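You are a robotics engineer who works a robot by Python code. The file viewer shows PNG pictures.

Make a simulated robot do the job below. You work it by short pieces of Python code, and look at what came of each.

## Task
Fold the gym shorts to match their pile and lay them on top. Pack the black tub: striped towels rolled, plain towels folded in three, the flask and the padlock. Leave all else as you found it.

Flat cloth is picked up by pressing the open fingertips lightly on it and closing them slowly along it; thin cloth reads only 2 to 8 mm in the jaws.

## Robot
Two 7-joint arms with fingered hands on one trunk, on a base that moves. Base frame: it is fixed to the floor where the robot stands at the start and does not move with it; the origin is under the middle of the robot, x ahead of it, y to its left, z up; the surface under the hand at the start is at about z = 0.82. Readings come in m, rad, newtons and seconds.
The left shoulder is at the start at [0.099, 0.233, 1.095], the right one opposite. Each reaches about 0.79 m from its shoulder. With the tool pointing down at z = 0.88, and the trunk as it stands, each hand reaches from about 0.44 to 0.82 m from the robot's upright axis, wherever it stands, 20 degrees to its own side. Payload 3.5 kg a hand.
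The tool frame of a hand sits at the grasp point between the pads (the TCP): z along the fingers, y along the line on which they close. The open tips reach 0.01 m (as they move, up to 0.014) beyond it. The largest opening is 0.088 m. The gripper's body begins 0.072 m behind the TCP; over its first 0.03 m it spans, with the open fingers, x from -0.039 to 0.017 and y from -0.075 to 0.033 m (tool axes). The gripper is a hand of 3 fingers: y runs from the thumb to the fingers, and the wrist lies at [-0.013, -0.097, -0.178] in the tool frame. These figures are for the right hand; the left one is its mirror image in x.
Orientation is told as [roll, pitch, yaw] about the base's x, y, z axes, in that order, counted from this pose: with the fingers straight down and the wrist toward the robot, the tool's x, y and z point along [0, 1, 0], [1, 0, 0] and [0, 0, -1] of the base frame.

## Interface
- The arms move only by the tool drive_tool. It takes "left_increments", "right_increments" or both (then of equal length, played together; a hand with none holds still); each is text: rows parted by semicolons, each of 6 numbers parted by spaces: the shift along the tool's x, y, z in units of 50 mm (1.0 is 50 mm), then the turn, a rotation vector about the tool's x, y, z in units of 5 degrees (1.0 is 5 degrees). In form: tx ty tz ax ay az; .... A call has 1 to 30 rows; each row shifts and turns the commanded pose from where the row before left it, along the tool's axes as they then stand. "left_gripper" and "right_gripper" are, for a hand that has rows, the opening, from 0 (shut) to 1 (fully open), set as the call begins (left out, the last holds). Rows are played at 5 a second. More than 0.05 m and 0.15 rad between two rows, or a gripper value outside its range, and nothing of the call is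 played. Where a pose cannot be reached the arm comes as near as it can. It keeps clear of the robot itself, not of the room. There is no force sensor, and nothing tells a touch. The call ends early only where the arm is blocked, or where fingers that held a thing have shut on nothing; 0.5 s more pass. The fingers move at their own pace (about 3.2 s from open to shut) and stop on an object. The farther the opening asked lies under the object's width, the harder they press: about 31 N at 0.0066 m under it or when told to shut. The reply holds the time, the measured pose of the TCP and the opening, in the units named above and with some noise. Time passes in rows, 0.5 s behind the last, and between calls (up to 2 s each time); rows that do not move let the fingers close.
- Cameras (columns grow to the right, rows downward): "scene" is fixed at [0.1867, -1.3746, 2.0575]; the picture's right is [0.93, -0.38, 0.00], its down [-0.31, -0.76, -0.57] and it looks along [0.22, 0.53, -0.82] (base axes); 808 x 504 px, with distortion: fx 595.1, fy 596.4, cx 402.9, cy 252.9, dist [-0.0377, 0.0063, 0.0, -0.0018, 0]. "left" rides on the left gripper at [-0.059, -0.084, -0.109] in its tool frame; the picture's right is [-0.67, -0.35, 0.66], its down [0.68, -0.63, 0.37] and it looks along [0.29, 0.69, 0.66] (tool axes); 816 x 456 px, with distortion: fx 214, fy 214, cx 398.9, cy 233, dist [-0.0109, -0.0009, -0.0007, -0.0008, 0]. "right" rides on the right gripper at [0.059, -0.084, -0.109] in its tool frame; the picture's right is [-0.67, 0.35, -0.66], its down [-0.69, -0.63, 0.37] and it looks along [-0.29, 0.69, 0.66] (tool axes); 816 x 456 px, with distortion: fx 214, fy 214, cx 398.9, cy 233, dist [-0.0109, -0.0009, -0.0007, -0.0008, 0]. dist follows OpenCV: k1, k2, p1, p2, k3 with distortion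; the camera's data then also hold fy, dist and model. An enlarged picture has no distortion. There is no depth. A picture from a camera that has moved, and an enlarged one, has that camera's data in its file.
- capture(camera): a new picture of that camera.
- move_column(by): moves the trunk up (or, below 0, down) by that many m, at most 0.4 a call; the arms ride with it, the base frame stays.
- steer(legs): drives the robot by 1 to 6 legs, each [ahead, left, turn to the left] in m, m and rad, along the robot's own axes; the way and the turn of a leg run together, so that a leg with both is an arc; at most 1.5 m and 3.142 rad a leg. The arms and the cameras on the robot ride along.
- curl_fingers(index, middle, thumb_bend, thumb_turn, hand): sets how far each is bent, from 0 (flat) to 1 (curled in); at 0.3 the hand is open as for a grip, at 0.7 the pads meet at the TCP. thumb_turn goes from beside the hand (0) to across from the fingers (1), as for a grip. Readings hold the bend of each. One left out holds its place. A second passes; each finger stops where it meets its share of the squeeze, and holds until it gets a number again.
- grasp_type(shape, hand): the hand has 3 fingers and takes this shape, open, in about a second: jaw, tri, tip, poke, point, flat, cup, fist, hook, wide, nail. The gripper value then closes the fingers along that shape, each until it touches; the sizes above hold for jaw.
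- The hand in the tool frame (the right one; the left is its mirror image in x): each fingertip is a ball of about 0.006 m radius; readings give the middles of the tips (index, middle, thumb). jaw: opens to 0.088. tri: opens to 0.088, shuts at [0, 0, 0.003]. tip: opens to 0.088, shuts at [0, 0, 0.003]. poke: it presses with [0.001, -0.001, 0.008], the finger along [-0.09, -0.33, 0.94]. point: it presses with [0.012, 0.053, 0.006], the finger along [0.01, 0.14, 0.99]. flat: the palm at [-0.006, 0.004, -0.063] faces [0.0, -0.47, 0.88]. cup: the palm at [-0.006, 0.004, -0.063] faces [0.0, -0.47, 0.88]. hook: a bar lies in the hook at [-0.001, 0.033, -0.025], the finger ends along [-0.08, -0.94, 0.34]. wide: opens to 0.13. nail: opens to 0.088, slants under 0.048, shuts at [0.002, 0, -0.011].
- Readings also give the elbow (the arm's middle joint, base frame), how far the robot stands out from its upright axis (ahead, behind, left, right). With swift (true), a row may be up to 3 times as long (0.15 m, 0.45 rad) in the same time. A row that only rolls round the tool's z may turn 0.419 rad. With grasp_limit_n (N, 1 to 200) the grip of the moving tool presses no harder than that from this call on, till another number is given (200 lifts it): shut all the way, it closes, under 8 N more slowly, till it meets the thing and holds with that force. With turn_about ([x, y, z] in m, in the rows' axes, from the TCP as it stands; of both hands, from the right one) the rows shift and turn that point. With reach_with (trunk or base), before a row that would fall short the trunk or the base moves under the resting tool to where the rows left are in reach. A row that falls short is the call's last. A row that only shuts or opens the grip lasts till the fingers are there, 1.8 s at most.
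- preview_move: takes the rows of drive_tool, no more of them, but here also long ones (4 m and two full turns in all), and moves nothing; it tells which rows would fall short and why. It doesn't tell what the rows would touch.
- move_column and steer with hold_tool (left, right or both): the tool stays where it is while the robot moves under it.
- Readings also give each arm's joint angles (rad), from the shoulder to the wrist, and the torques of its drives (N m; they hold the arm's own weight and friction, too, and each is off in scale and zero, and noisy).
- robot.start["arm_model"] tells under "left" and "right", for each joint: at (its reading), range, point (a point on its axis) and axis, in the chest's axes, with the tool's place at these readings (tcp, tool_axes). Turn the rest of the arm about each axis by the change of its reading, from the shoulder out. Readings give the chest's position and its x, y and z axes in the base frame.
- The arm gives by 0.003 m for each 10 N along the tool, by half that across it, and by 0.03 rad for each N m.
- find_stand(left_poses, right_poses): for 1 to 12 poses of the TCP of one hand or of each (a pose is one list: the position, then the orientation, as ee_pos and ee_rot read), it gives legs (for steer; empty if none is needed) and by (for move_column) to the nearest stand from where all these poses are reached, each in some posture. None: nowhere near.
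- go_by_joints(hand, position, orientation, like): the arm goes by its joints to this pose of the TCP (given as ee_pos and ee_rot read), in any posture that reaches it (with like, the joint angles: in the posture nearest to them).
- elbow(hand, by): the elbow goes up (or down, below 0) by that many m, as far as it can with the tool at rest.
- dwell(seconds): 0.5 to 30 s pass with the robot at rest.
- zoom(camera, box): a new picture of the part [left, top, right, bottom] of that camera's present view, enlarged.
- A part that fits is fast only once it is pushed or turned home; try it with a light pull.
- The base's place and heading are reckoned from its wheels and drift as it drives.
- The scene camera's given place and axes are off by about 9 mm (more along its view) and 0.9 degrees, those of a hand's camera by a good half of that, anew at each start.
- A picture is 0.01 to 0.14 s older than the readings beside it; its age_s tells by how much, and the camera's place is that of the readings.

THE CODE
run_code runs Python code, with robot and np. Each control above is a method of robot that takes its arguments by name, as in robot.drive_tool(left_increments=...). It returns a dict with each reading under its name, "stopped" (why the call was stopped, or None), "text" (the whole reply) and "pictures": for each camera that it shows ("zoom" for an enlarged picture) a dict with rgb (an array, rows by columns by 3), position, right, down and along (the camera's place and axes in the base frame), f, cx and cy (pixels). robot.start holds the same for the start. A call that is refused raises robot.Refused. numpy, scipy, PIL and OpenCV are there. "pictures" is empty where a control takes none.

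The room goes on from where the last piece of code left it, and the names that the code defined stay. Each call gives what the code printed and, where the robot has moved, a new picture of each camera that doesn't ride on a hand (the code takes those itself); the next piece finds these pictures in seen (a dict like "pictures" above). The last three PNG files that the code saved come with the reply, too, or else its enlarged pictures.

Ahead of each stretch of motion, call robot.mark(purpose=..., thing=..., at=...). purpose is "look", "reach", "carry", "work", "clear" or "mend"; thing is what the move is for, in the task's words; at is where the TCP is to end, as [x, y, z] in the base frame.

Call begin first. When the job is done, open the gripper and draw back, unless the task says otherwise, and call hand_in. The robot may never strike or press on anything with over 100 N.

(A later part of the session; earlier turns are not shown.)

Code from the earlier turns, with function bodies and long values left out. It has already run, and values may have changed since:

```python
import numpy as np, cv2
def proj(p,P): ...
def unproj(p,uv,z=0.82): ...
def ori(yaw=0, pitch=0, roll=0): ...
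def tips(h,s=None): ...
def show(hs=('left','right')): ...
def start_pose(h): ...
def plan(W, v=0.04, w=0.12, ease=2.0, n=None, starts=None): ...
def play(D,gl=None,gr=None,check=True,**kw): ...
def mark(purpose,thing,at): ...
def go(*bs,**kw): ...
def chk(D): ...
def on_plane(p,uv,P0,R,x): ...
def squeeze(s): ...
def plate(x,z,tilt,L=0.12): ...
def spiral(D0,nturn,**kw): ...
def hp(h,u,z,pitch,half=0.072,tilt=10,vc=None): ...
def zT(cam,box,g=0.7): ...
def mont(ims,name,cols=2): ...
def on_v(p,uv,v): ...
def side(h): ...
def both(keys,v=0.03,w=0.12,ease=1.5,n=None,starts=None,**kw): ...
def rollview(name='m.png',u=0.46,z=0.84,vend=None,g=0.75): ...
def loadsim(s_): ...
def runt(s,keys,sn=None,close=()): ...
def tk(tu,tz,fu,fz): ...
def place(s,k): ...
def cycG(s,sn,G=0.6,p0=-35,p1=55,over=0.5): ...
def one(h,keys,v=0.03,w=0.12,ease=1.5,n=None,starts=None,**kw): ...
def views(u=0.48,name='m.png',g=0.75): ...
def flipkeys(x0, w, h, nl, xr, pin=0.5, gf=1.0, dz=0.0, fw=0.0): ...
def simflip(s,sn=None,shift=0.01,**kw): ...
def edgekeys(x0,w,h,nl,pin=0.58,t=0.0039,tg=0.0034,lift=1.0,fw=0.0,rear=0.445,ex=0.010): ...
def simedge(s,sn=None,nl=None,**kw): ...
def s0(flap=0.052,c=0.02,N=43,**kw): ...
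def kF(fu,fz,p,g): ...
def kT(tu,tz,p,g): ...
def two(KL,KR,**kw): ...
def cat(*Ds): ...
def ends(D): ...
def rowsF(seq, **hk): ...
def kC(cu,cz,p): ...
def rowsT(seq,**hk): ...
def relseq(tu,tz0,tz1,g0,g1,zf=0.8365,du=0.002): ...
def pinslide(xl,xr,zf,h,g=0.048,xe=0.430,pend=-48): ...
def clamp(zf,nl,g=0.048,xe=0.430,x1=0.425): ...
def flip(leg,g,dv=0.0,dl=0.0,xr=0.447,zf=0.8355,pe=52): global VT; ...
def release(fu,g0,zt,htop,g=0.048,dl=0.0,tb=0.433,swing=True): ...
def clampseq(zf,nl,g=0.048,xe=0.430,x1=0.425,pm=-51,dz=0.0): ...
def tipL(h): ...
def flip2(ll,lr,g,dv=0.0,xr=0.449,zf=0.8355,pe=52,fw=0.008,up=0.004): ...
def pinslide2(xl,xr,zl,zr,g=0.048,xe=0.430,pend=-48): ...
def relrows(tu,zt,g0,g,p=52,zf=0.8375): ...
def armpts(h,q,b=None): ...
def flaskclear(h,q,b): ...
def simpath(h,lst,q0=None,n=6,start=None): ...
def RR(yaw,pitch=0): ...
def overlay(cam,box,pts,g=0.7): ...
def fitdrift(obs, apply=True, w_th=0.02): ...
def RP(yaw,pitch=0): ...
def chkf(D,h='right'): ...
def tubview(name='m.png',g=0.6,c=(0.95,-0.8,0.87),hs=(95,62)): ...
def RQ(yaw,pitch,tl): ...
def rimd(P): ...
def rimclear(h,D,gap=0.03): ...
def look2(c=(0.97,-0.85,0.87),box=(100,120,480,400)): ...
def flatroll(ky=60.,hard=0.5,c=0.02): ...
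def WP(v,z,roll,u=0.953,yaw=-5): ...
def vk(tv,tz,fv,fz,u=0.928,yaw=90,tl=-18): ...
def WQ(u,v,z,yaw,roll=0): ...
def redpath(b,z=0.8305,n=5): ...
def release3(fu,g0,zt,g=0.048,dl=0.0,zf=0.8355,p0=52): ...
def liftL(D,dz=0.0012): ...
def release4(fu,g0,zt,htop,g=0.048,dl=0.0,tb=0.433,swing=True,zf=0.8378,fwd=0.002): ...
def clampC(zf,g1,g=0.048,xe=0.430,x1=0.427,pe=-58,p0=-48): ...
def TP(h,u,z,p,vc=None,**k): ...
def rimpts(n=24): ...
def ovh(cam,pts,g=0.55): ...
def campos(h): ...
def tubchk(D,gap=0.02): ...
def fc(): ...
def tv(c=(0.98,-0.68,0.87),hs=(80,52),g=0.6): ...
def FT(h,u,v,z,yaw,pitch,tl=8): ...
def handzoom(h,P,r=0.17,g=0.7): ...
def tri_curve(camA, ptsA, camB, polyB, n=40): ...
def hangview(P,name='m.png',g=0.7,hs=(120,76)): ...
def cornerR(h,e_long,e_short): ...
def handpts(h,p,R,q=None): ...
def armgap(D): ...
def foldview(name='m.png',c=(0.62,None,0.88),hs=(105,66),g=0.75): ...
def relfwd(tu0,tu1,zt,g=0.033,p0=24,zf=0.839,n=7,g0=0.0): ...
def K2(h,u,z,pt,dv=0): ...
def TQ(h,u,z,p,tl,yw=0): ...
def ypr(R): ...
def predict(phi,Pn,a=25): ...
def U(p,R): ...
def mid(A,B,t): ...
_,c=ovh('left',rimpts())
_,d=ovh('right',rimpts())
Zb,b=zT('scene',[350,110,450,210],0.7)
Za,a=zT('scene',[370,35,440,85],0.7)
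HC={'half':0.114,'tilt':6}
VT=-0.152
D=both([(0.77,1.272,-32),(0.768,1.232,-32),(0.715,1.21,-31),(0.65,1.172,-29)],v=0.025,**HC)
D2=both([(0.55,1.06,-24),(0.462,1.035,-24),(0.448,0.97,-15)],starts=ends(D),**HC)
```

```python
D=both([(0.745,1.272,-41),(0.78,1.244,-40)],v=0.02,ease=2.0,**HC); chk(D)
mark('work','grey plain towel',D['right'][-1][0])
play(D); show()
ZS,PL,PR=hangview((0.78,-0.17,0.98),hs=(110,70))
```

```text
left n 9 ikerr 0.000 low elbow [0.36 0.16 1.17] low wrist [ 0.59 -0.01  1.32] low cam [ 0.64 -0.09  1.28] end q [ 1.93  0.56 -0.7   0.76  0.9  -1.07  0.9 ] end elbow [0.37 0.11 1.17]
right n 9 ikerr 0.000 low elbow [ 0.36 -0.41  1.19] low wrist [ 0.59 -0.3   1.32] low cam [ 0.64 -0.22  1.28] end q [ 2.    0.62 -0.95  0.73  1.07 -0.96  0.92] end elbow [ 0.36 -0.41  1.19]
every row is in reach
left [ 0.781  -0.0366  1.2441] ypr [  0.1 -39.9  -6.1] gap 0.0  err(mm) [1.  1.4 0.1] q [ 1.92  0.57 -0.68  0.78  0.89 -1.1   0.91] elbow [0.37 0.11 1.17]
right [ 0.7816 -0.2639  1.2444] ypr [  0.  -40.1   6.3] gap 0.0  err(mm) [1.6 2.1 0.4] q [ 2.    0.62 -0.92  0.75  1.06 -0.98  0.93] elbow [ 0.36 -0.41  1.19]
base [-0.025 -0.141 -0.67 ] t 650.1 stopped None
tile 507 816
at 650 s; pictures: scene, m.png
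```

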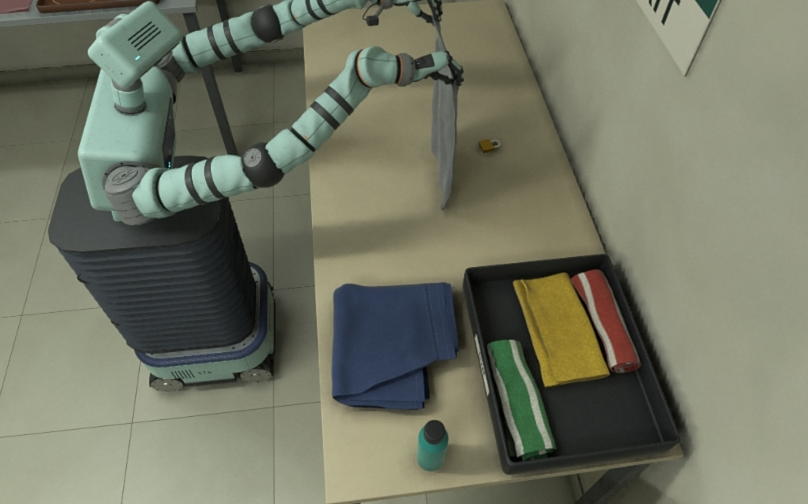

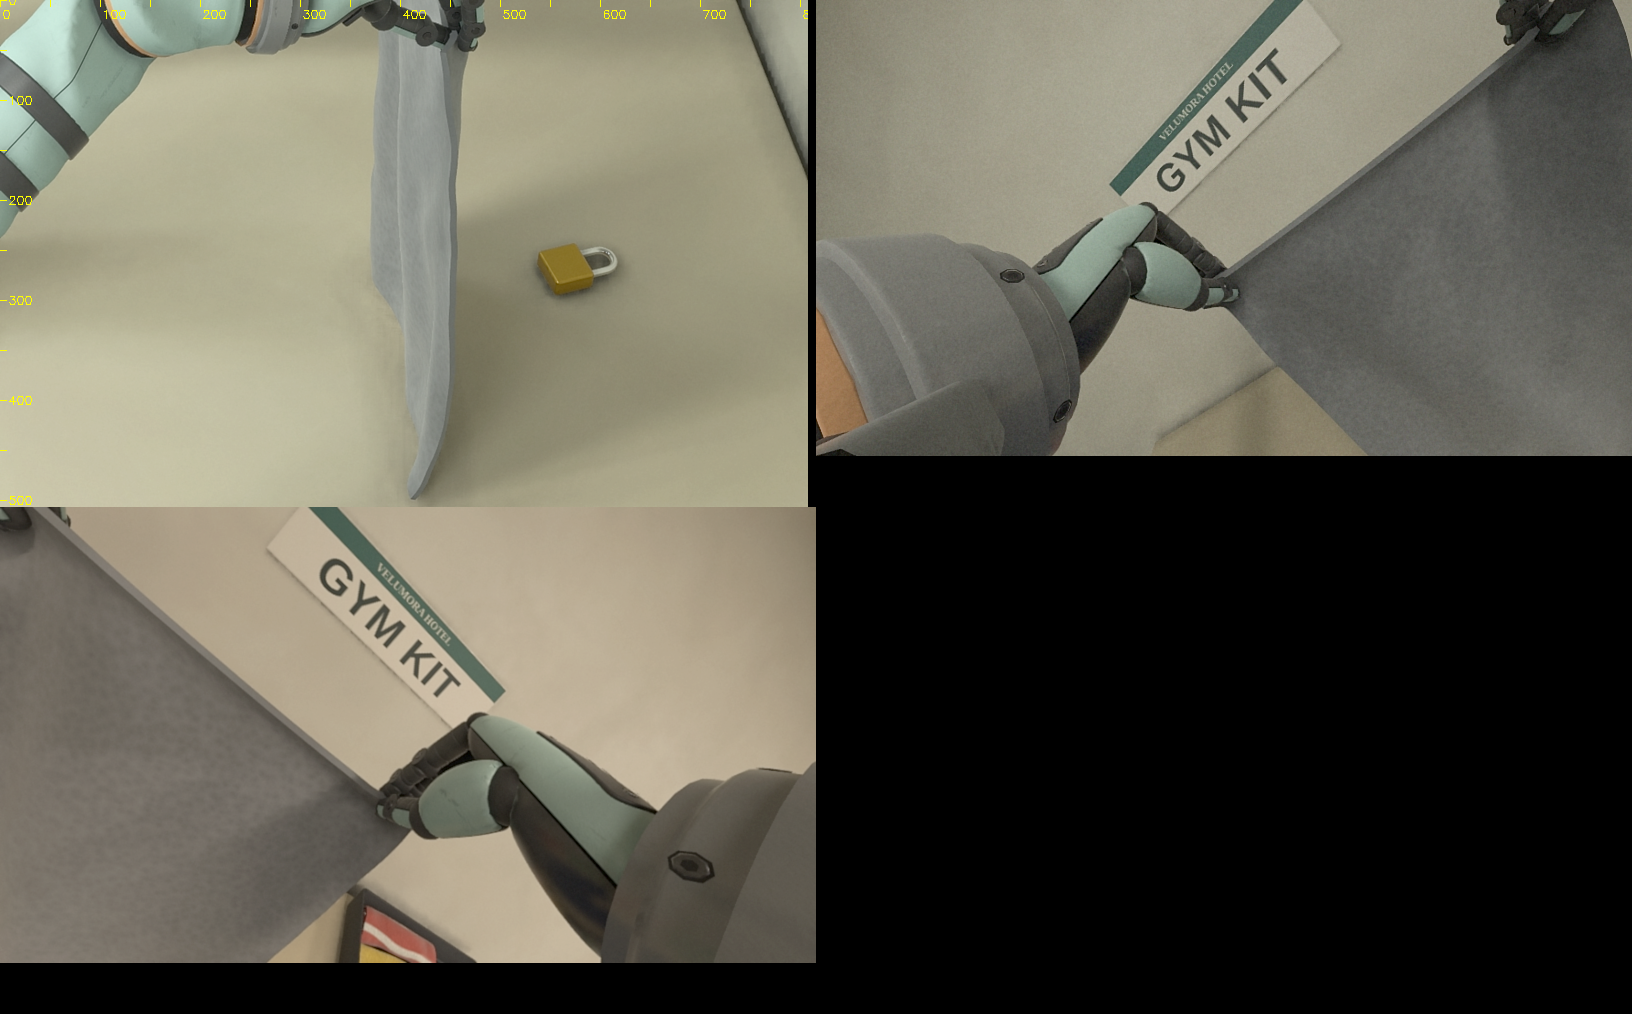

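```python
print(on_v(ZS,(414,498),-0.285).round(3),on_v(ZS,(373,283),-0.03).round(3),unproj(ZS,(373,283),0.822).round(3))
HC={'half':0.1128,'tilt':6}
D=both([(0.755,1.231,-37),(0.71,1.21,-32),(0.65,1.172,-29)],v=0.017,ease=1.5,**HC); chk(D)
play(D); show()
Z=foldview(c=(0.70,None,0.93),hs=(115,72))
```

```text
[[ 0.776 -0.285  0.846]] [[ 0.787 -0.03   0.814]] [[ 0.785 -0.038  0.822]]
left n 11 ikerr 0.000 low elbow [0.36 0.19 1.11] low wrist [ 0.48 -0.01  1.28] low cam [ 0.52 -0.09  1.23] end q [ 1.64  0.77 -0.6   1.59  1.18 -1.77  1.44] end elbow [0.36 0.19 1.11]
right n 11 ikerr 0.000 low elbow [ 0.34 -0.51  1.16] low wrist [ 0.48 -0.3   1.28] low cam [ 0.52 -0.22  1.23] end q [ 1.79  0.95 -0.9   1.59  1.27 -1.52  1.48] end elbow [ 0.34 -0.51  1.16]
every row is in reach
left [ 0.6505 -0.0379  1.1715] ypr [  0.3 -29.1  -6.3] gap 0.0  err(mm) [ 0.5  1.3 -0.5] q [ 1.65  0.79 -0.61  1.6   1.19 -1.76  1.46] elbow [0.36 0.2  1.11]
right [ 0.6509 -0.2631  1.1712] ypr [ -0.1 -28.9   5.9] gap 0.0  err(mm) [ 0.9  1.7 -0.8] q [ 1.82  0.95 -0.93  1.59  1.28 -1.52  1.5 ] elbow [ 0.33 -0.51  1.16]
base [-0.025 -0.141 -0.67 ] t 655.0 stopped None
tile 507 816
at 656 s; pictures: scene, t0.png, m.png
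```

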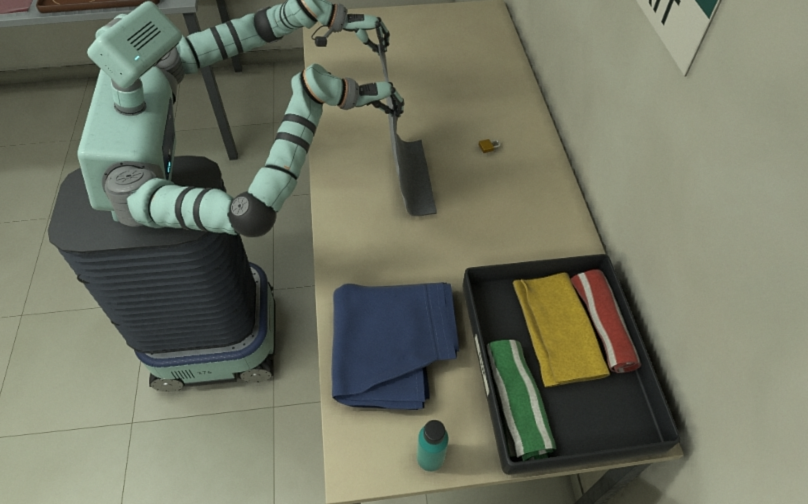

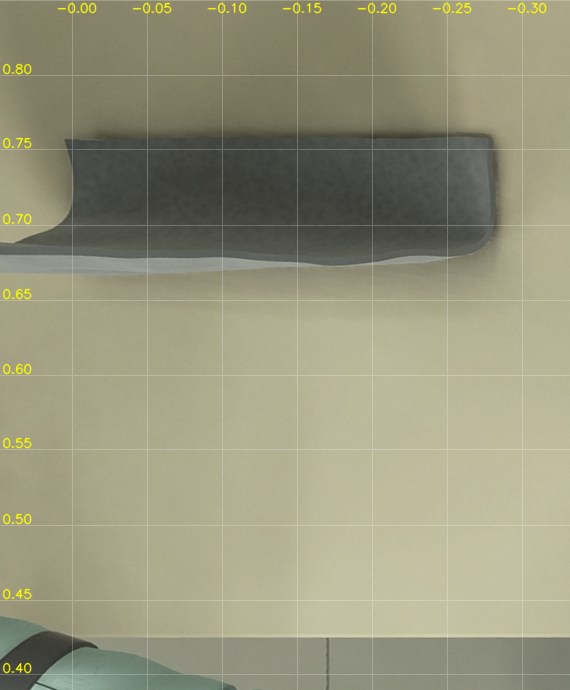

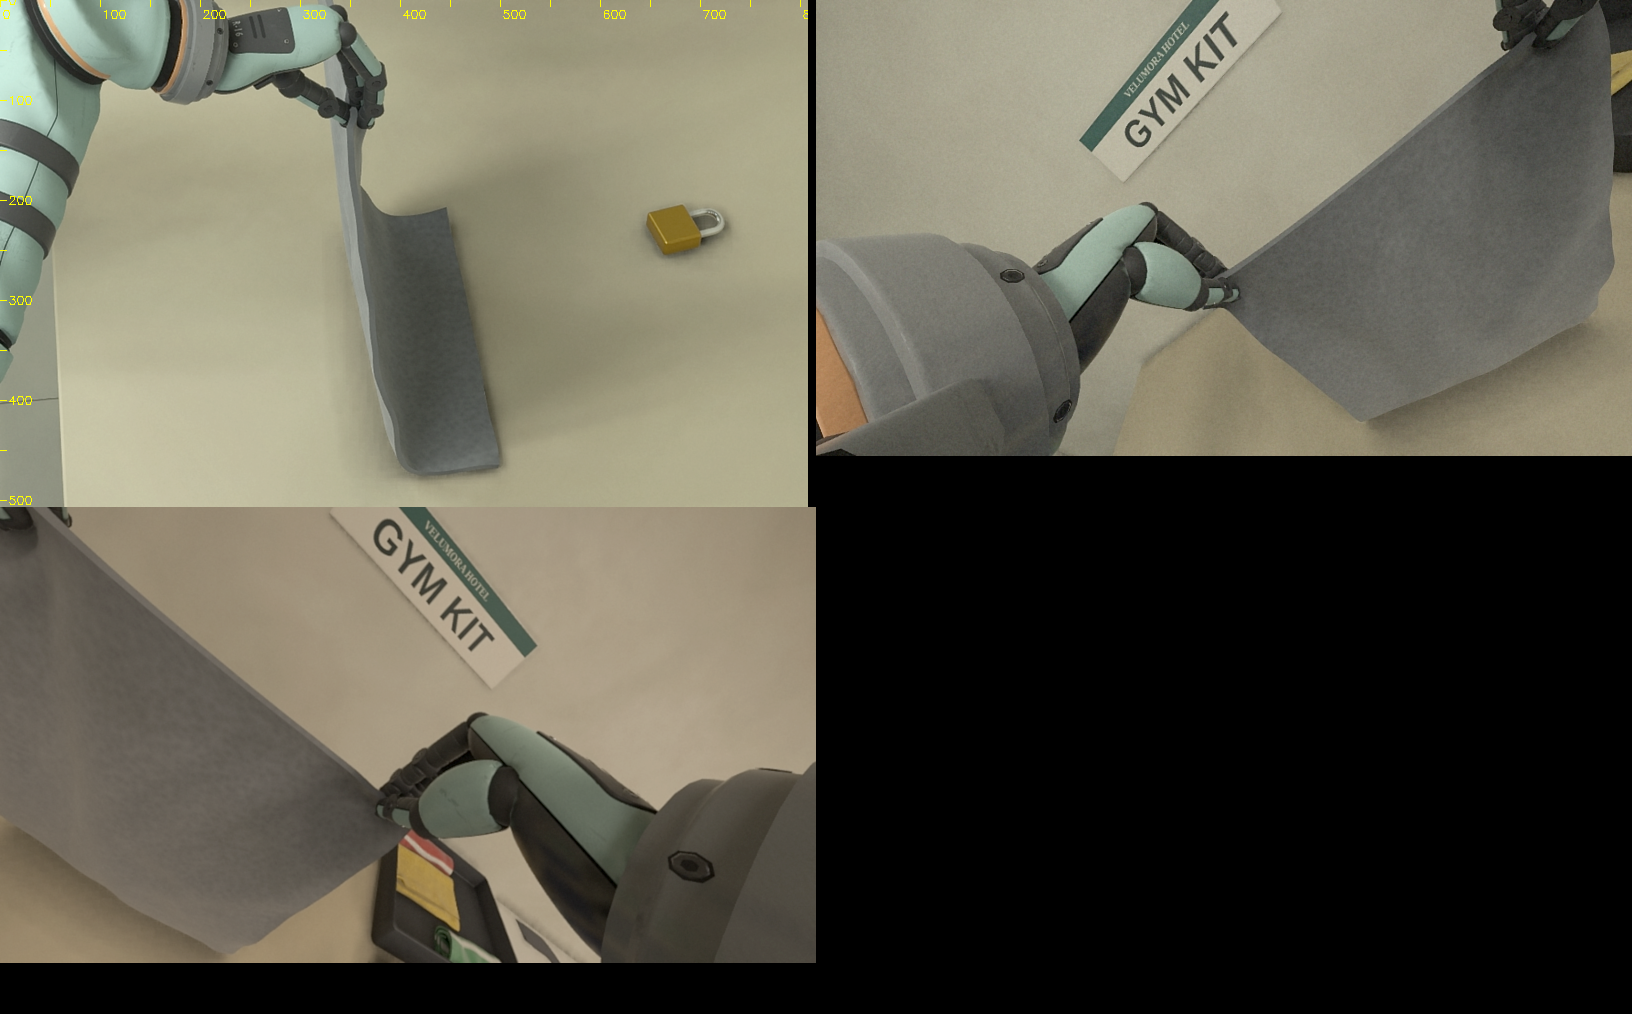

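```python
D=both([(0.55,1.075,-25),(0.46,1.035,-24)],v=0.024,ease=1.8,**HC); chk(D)
play(D); show()
Z=foldview(c=(0.60,None,0.9),hs=(115,72))
```

```text
left n 12 ikerr 0.000 low elbow [0.33 0.26 1.06] low wrist [ 0.3  -0.01  1.16] low cam [ 0.34 -0.09  1.11] end q [ 1.4   0.98 -0.74  2.45  1.48 -2.27  2.28] end elbow [0.33 0.26 1.06]
right n 12 ikerr 0.000 low elbow [ 0.3  -0.58  1.13] low wrist [ 0.3  -0.3   1.16] low cam [ 0.34 -0.22  1.11] end q [ 1.63  1.2  -1.03  2.47  1.37 -1.9   2.24] end elbow [ 0.29 -0.58  1.14]
every row is in reach
left [ 0.4606 -0.0388  1.0347] ypr [  0.1 -24.1  -5.9] gap 0.0  err(mm) [ 0.6  0.4 -0.3] q [ 1.42  1.   -0.76  2.46  1.48 -2.26  2.29] elbow [0.32 0.27 1.07]
right [ 0.4606 -0.2637  1.0352] ypr [  0.  -24.    5.8] gap 0.0  err(mm) [0.6 1.1 0.2] q [ 1.65  1.2  -1.04  2.47  1.38 -1.92  2.26] elbow [ 0.29 -0.58  1.14]
base [-0.025 -0.141 -0.67 ] t 659.5 stopped None
tile 507 816
at 660 s; pictures: scene, t0.png, m.png
```

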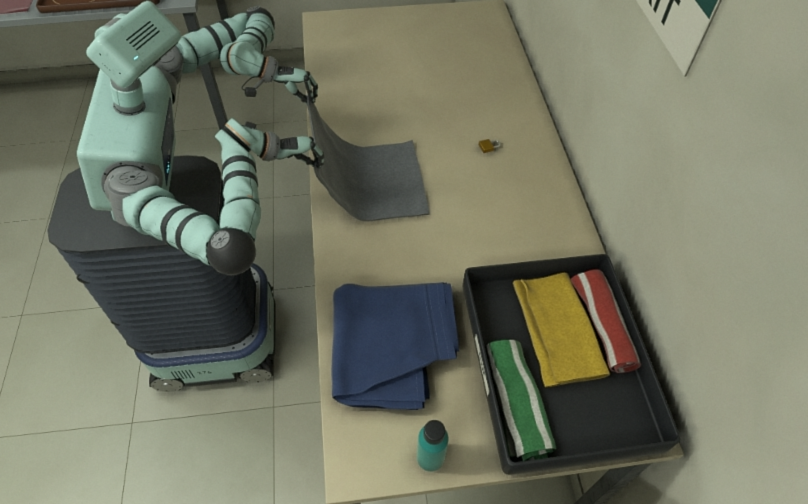

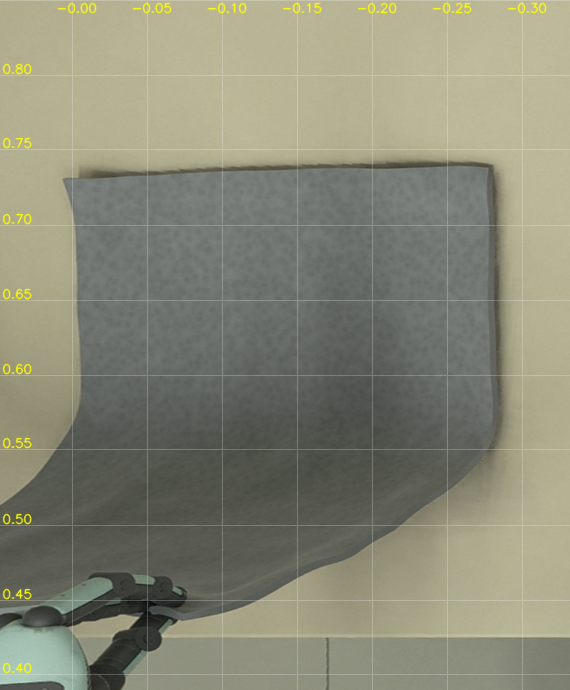

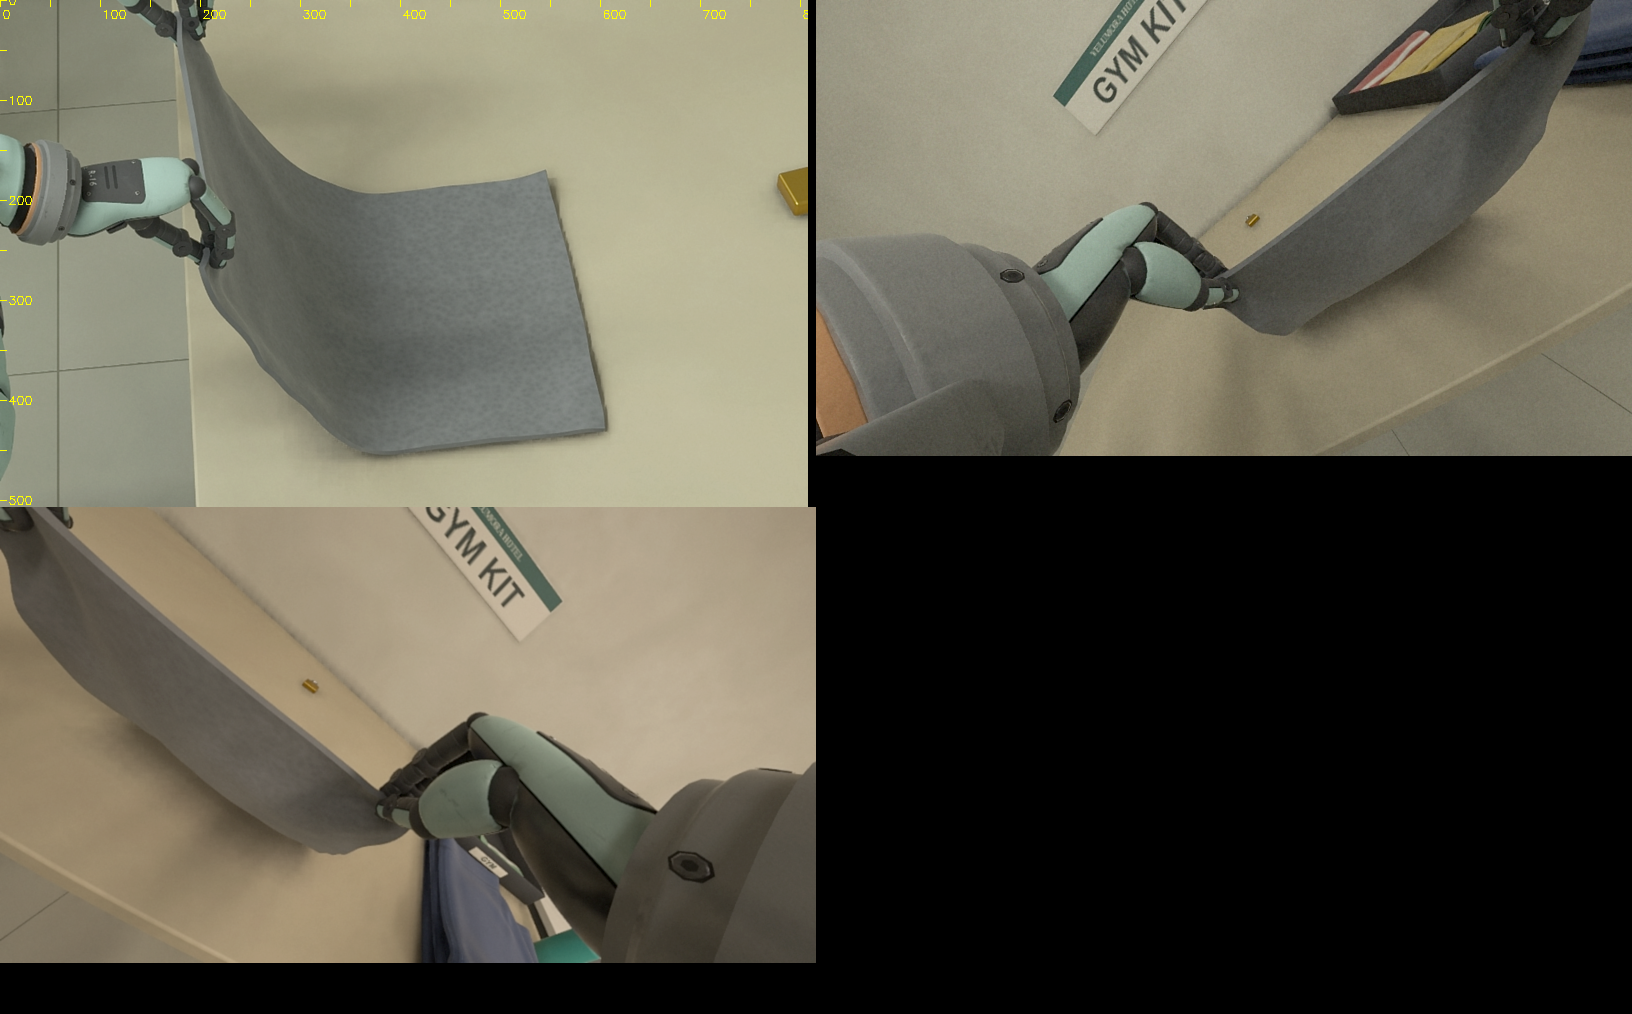

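```python
Za,a=overlay('scene',[285,135,345,173],tips('right')); Zb,b=overlay('scene',[280,68,340,106],tips('left'))
edge=np.c_[np.full(30,0.424),np.linspace(-0.6,0.3,30),np.full(30,0.82)]
PL,c=ovh('left',np.r_[rimpts(),edge]); PR,d=ovh('right',np.r_[rimpts(),edge])
mont([a,b,c,d],'m.png')
```

```text
tile 507 816
at 661 s; pictures: m.png
```

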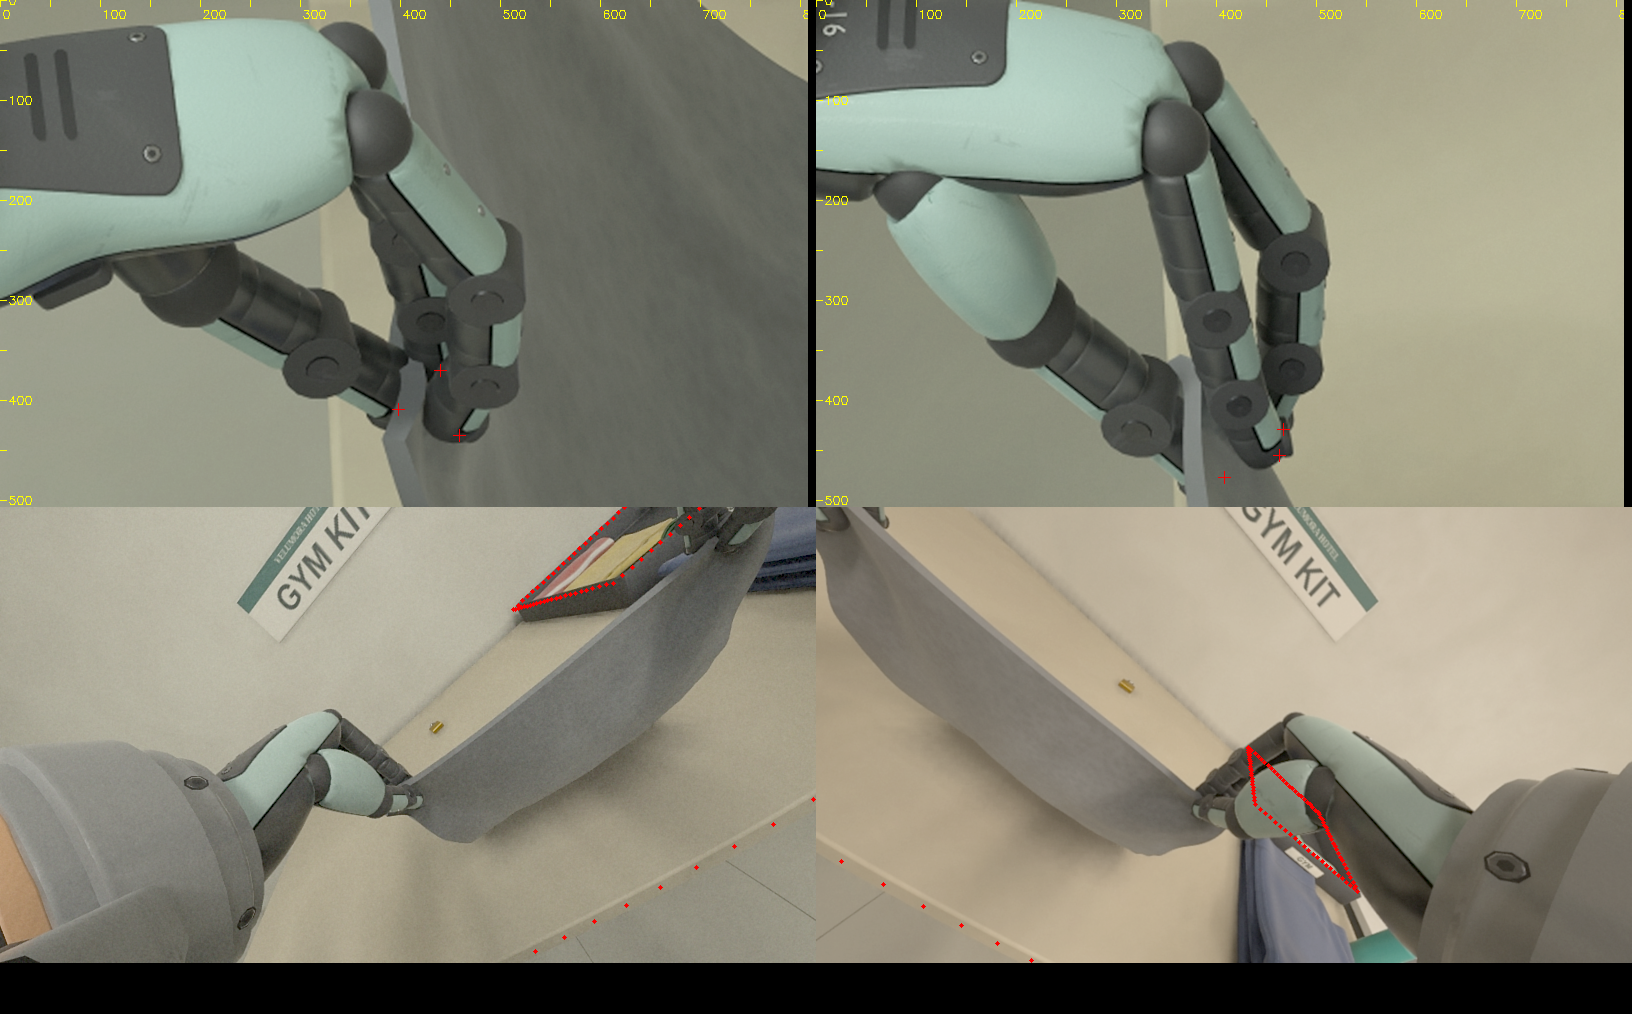

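```python
EL,c=overlay('left',[560,300,800,434],edge,0.6); ER,d=overlay('right',[10,320,250,454],edge,0.6)
mont([c,d],'m.png')
```

```text
tile 453 816
at 661 s; pictures: m.png
```

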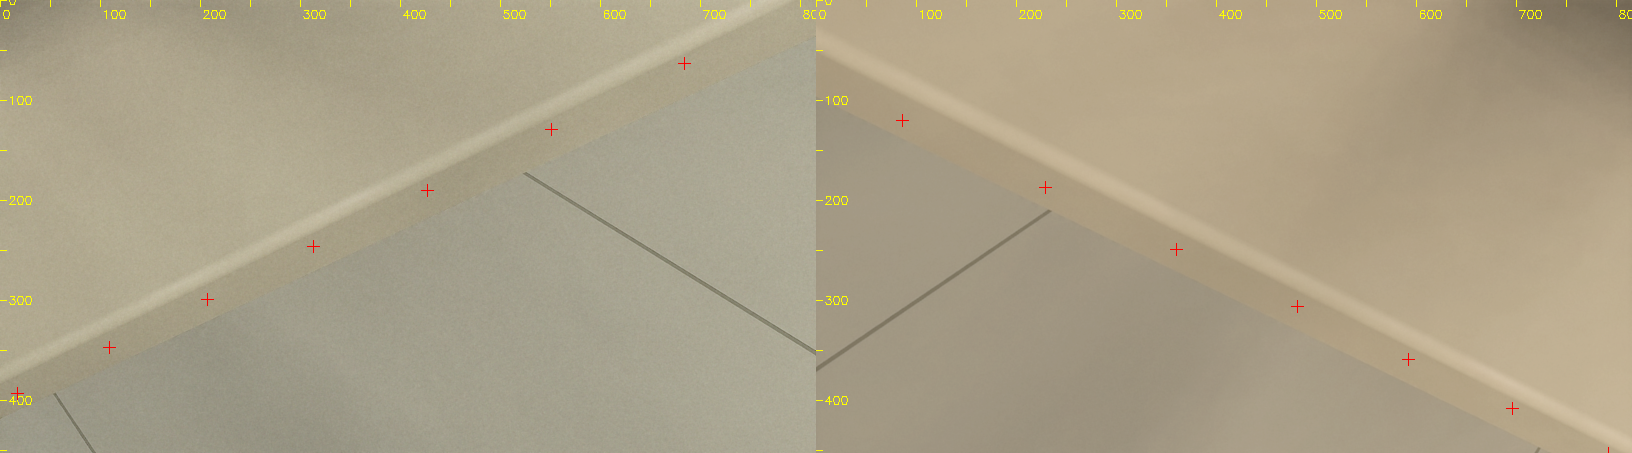

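```python
print(unproj(EL,[(300,232),(600,90),(60,347)],0.817).round(4),unproj(ER,[(284,188),(584,345),(40,72)],0.817).round(4))
print(unproj(EL,[(524,172),(54,393)],0.79).round(4),unproj(ER,[(234,210),(724,447)],0.79).round(4))
tl=tips('left'); tr=tips('right')
Ln=((0.424,-1,0.817),(0.424,1,0.817))
obs=[('rob',Za,(452,415),tr[1]),('rob',Zb,(442,440),tl[0]),('line',EL,(300,232),Ln),('line',EL,(600,90),Ln),('line',ER,(284,188),Ln),('line',ER,(584,345),Ln)]
fitdrift(obs,w_th=0.2); show()
```

```text
[[ 0.4286 -0.1356  0.817 ]
 [ 0.4273 -0.213   0.817 ]
 [ 0.4297 -0.0603  0.817 ]] [[ 0.4283 -0.1415  0.817 ]
 [ 0.4263 -0.2236  0.817 ]
 [ 0.4282 -0.0872  0.817 ]]
[[ 0.4282 -0.1928  0.79  ]
 [ 0.4296 -0.047   0.79  ]] [[ 0.4288 -0.1323  0.79  ]
 [ 0.4273 -0.2773  0.79  ]]
drift mm [-3.4  2.3] deg 0.34 res mm [-0.  -1.1 -1.1 -0.1 -0.  -0.1  1.1  0.3  0.9 -0.6  1.2]
[-0.0219  0.015   0.0237] [-0.0286 -0.1386 -0.3336]
left [ 0.4566 -0.0336  1.0347] ypr [  0.5 -24.1  -5.9] gap 0.0  q [ 1.42  1.   -0.76  2.46  1.48 -2.26  2.29] elbow [0.32 0.27 1.07]
right [ 0.4579 -0.2585  1.0352] ypr [  0.4 -24.    5.8] gap 0.0  q [ 1.65  1.2  -1.04  2.47  1.38 -1.92  2.26] elbow [ 0.29 -0.58  1.14]
base [-0.029 -0.139 -0.334] t 659.5 stopped None
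at 661 s; pictures: none, as the robot has not moved
```

```python
VT=-0.139
F1=[(0.449,0.972,-15),(0.461,0.94,2),(0.517,0.906,22),(0.554,0.868,34),(0.569,0.844,38)]
KL=[(u-0.003*(i>0),z+0.001,p) for i,(u,z,p) in enumerate(F1)]; KR=[(u+0.003*(i>0),z,p) for i,(u,z,p) in enumerate(F1)]
D=two(KL,KR,v=[0.022,0.02,0.02,0.018,0.012],w=0.1,ease=1.6,**HC); chk(D); armgap(D)
```

```text
left n 17 ikerr 0.000 low elbow [0.36 0.16 1.01] low wrist [0.6  0.01 1.04] low cam [ 0.57 -0.07  0.99] end q [ 1.4   0.57 -0.82  1.06  1.92 -2.07  1.44] end elbow [0.36 0.16 1.01]
right n 17 ikerr 0.000 low elbow [ 0.36 -0.44  1.05] low wrist [ 0.6  -0.28  1.04] low cam [ 0.58 -0.2   0.99] end q [ 1.55  0.62 -1.15  0.99  2.07 -1.82  1.31] end elbow [ 0.36 -0.44  1.05]
every row is in reach
gap between arms [0.08  0.08  0.081 0.081 0.081 0.081 0.081 0.081 0.081 0.081 0.081 0.081 0.081 0.081 0.081 0.081 0.081]
at 661 s; pictures: scene
```

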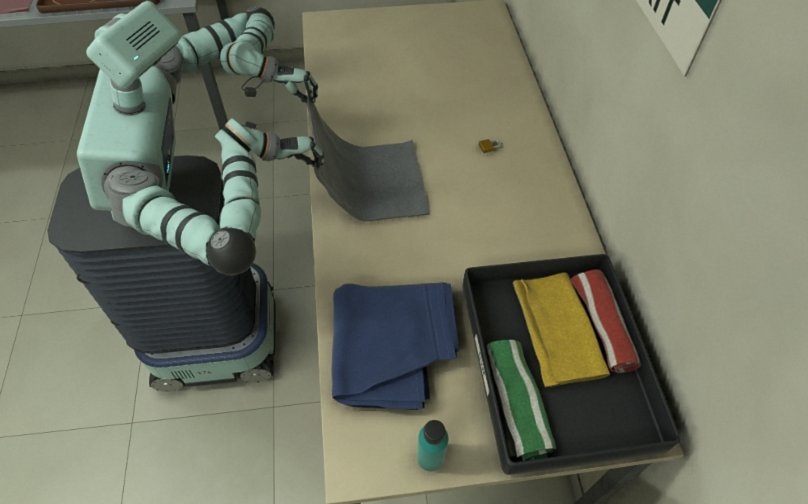

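```python
mark('work','grey plain towel',D['right'][-1][0])
play(D); show()
Z=foldview(c=(0.58,None,0.85),hs=(85,56))
```

```text
left [ 0.5652 -0.0271  0.8447] ypr [-0.  38.2 -5.9] gap 0.0  err(mm) [-0.8 -0.9 -0.3] q [ 1.4   0.59 -0.83  1.1   1.94 -2.07  1.46] elbow [0.36 0.16 1.01]
right [ 0.5722 -0.2509  0.8439] ypr [ 0.3 38.1  6.4] gap 0.0  err(mm) [ 0.2  0.9 -0.1] q [ 1.55  0.63 -1.14  1.03  2.08 -1.83  1.33] elbow [ 0.36 -0.44  1.05]
base [-0.029 -0.139 -0.334] t 664.4 stopped None
tile 507 816
at 664 s; pictures: scene, t0.png, m.png
```

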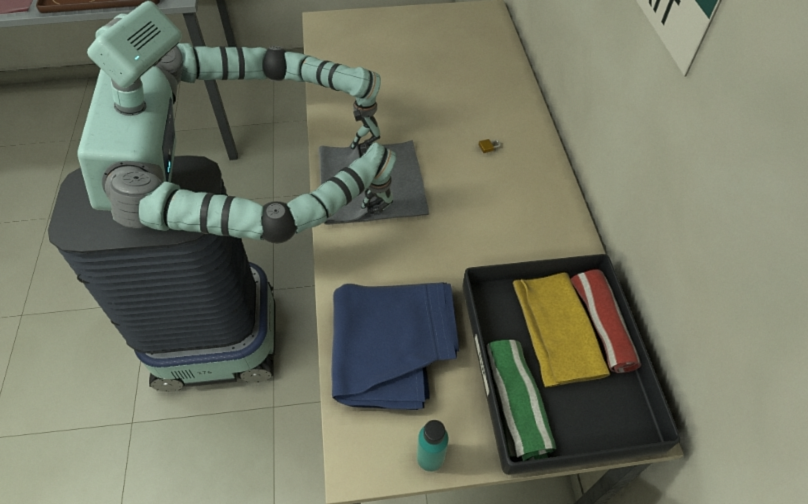

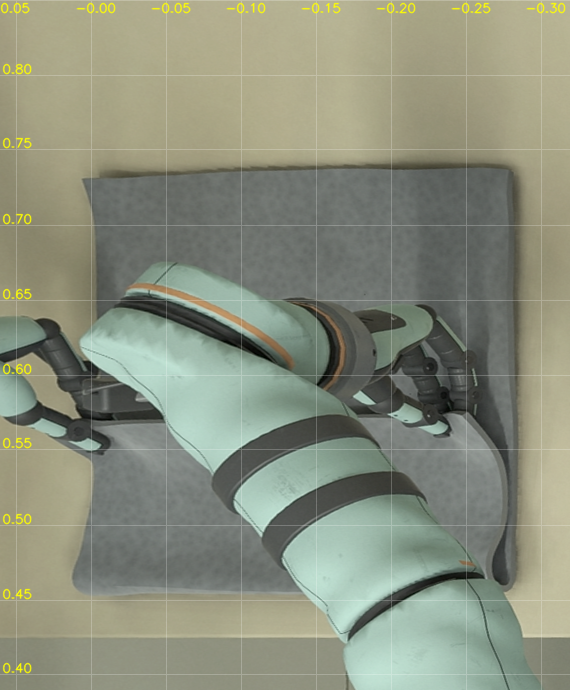

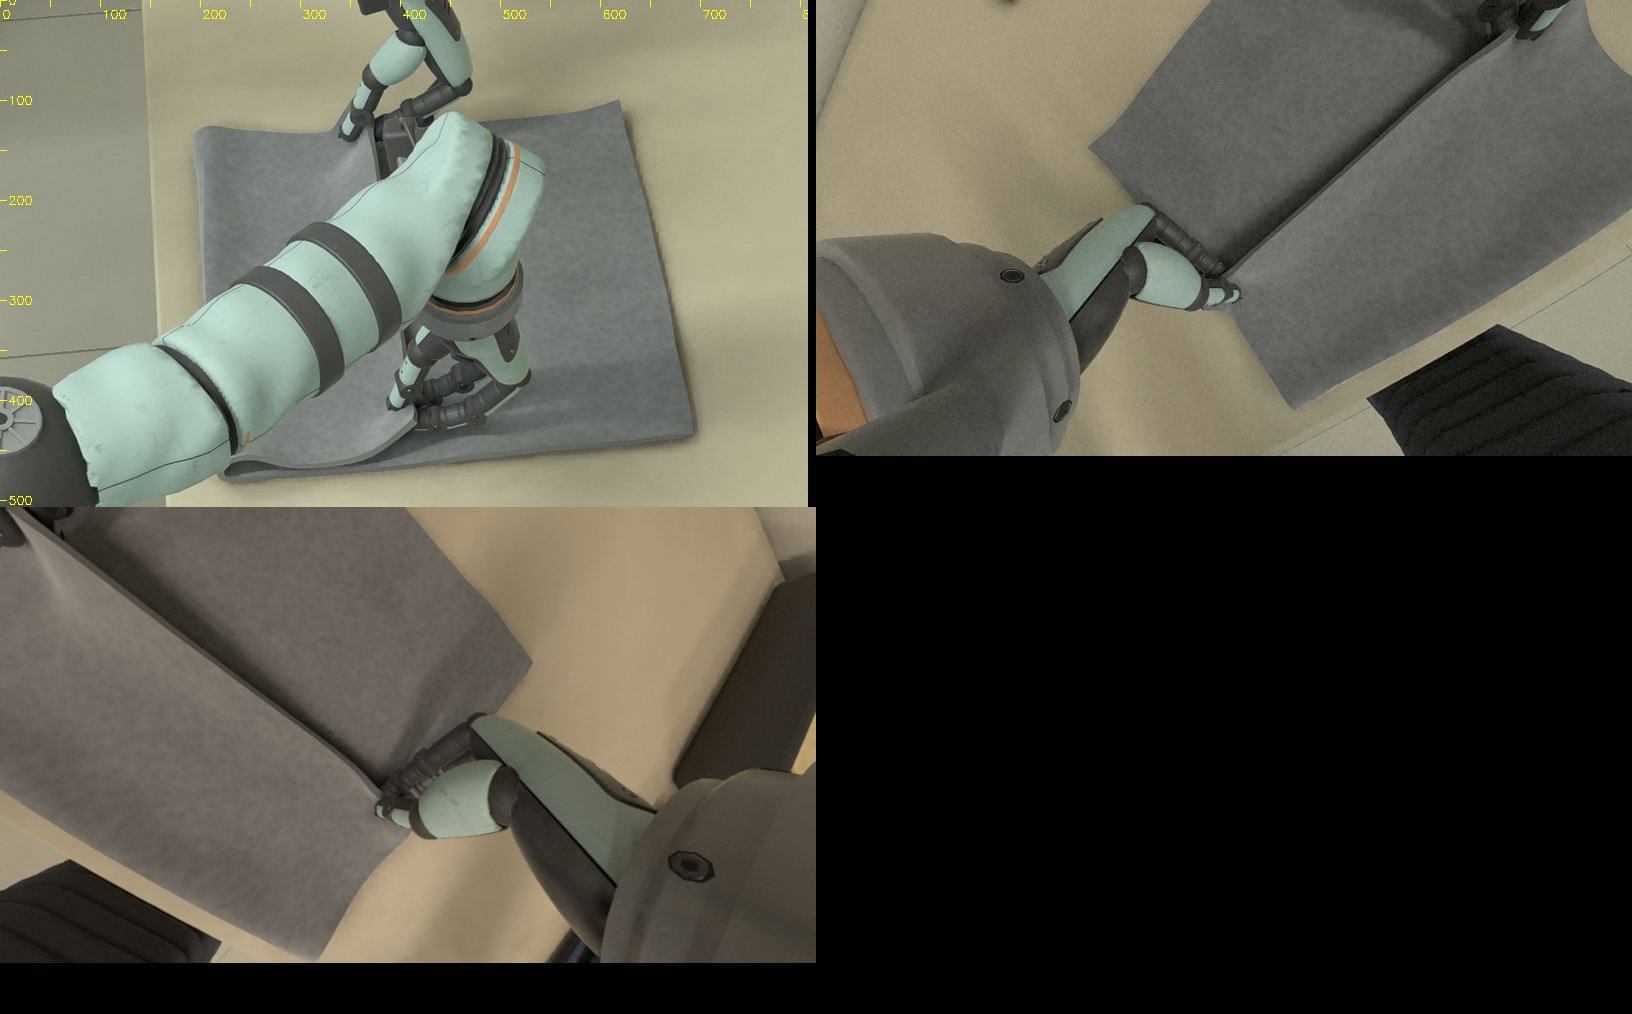

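```python
print(tips('left').round(4),tips('right').round(4))
KK={}
for h,dz in (('left',0.001),('right',0.0)):
    tu=tips(h)[2][0]; seq=relfwd(tu,tu+0.003,0.8432+dz,g=0.034,p0=34,zf=0.839+dz,n=7)
    p0=start_pose(h)[0]
    KK[h]=[(p0[0],p0[2]+0.001,36)]+[kT(*s) for s in seq]
    print(np.round(KK[h],4))
Drel={h:[hp(h,*k,**HC) for k in KK[h]] for h in KK}
PLf=(np.array([0.718,-0.026,0.8335]),ori(0,2,-6)); PRf=(np.array([0.724,-0.255,0.832]),ori(0,2,6))
W={h:[(Drel[h][-1][0]+[0.025,0,0.016],ori(0,2,P[1][2,0]*0+(6 if h=='right' else -6))),(P[0]+[-0.04,0,0.032],P[1]),(P[0]+[0,0,0.016],P[1])] for h,P in (('left',PLf),('right',PRf))}
Dgo=plan(W,v=0.028,ease=1.5,starts=ends(Drel))
D=cat(Drel,Dgo); chk(D)
```

```text
[[ 0.5643 -0.0291  0.8414]
 [ 0.5628 -0.0181  0.8409]
 [ 0.5542 -0.0275  0.8492]] [[ 0.5725 -0.2467  0.8413]
 [ 0.5704 -0.2591  0.8387]
 [ 0.5641 -0.2503  0.8468]]
[[ 0.566   0.846  36.    ]
 [ 0.5636  0.8482 31.7163]
 [ 0.5668  0.8473 23.5163]
 [ 0.57    0.8467 15.3163]
 [ 0.5731  0.8451  7.1163]
 [ 0.5762  0.8456  4.6468]
 [ 0.5794  0.8456  4.0778]
 [ 0.5803  0.8456  3.989 ]]
[[ 0.572   0.845  36.    ]
 [ 0.5736  0.8472 31.7163]
 [ 0.5767  0.8463 23.5163]
 [ 0.58    0.8457 15.3163]
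 [ 0.5831  0.8441  7.1163]
 [ 0.5862  0.8446  4.6468]
 [ 0.5894  0.8446  4.0778]
 [ 0.5903  0.8446  3.989 ]]
left n 15 ikerr 0.000 low elbow [0.32 0.23 0.97] low wrist [0.5  0.01 1.03] low cam [ 0.5  -0.07  0.97] end q [ 1.45  0.45 -0.77  0.79  1.17 -1.29  0.96] end elbow [0.37 0.12 1.02]
right n 15 ikerr 0.000 low elbow [ 0.33 -0.51  1.04] low wrist [ 0.51 -0.28  1.03] low cam [ 0.51 -0.2   0.96] end q [ 1.56  0.47 -1.08  0.69  1.4  -1.13  0.93] end elbow [ 0.37 -0.4   1.04]
every row is in reach
at 664 s; pictures: scene
```

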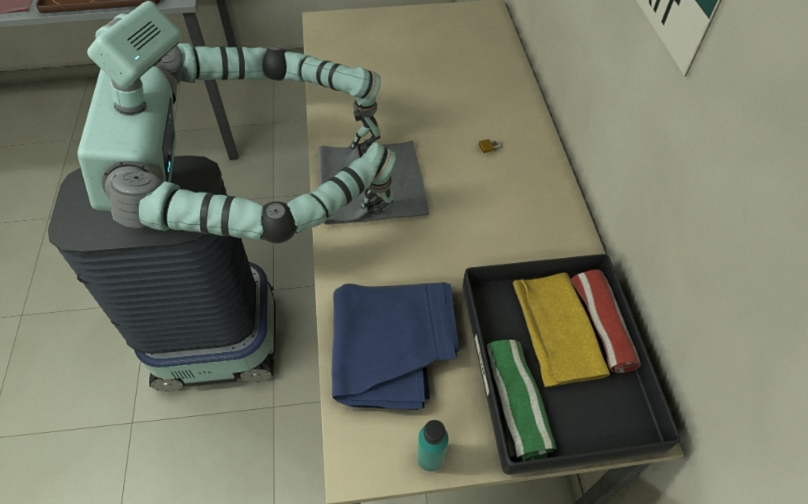

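```python
KK={}
for h,dz in (('left',0.001),('right',0.0)):
    p0=start_pose(h)[0]; tu=p0[0]-0.0068; seq=relfwd(tu,tu+0.004,0.8432+dz,g=0.034,p0=34,zf=0.839+dz,n=7)
    KK[h]=[(p0[0],p0[2]+0.001,36)]+[kT(*s) for s in seq]
Drel={h:[hp(h,*k,**HC) for k in KK[h]] for h in KK}
mark('clear','grey plain towel',Drel['right'][-1][0])
play(Drel,gl=0.034/0.088,gr=0.034/0.088); show()
Z=foldview(c=(0.58,None,0.85),hs=(85,56))
```

```text
left [ 0.5857 -0.0276  0.8452] ypr [-0.4  4.3 -6.3] gap 0.0342  err(mm) [-0.6 -1.4 -0.4] q [ 1.17  0.72 -0.76  1.65  1.26 -1.69  1.51] elbow [0.32 0.22 0.97]
right [ 0.5923 -0.2508  0.8442] ypr [0.  4.1 6.1] gap 0.0357  err(mm) [-0.1  1.  -0.4] q [ 1.41  0.84 -1.14  1.61  1.33 -1.42  1.57] elbow [ 0.33 -0.51  1.04]
base [-0.029 -0.139 -0.334] t 666.6 stopped None
tile 507 816
at 667 s; pictures: scene, t0.png, m.png
```

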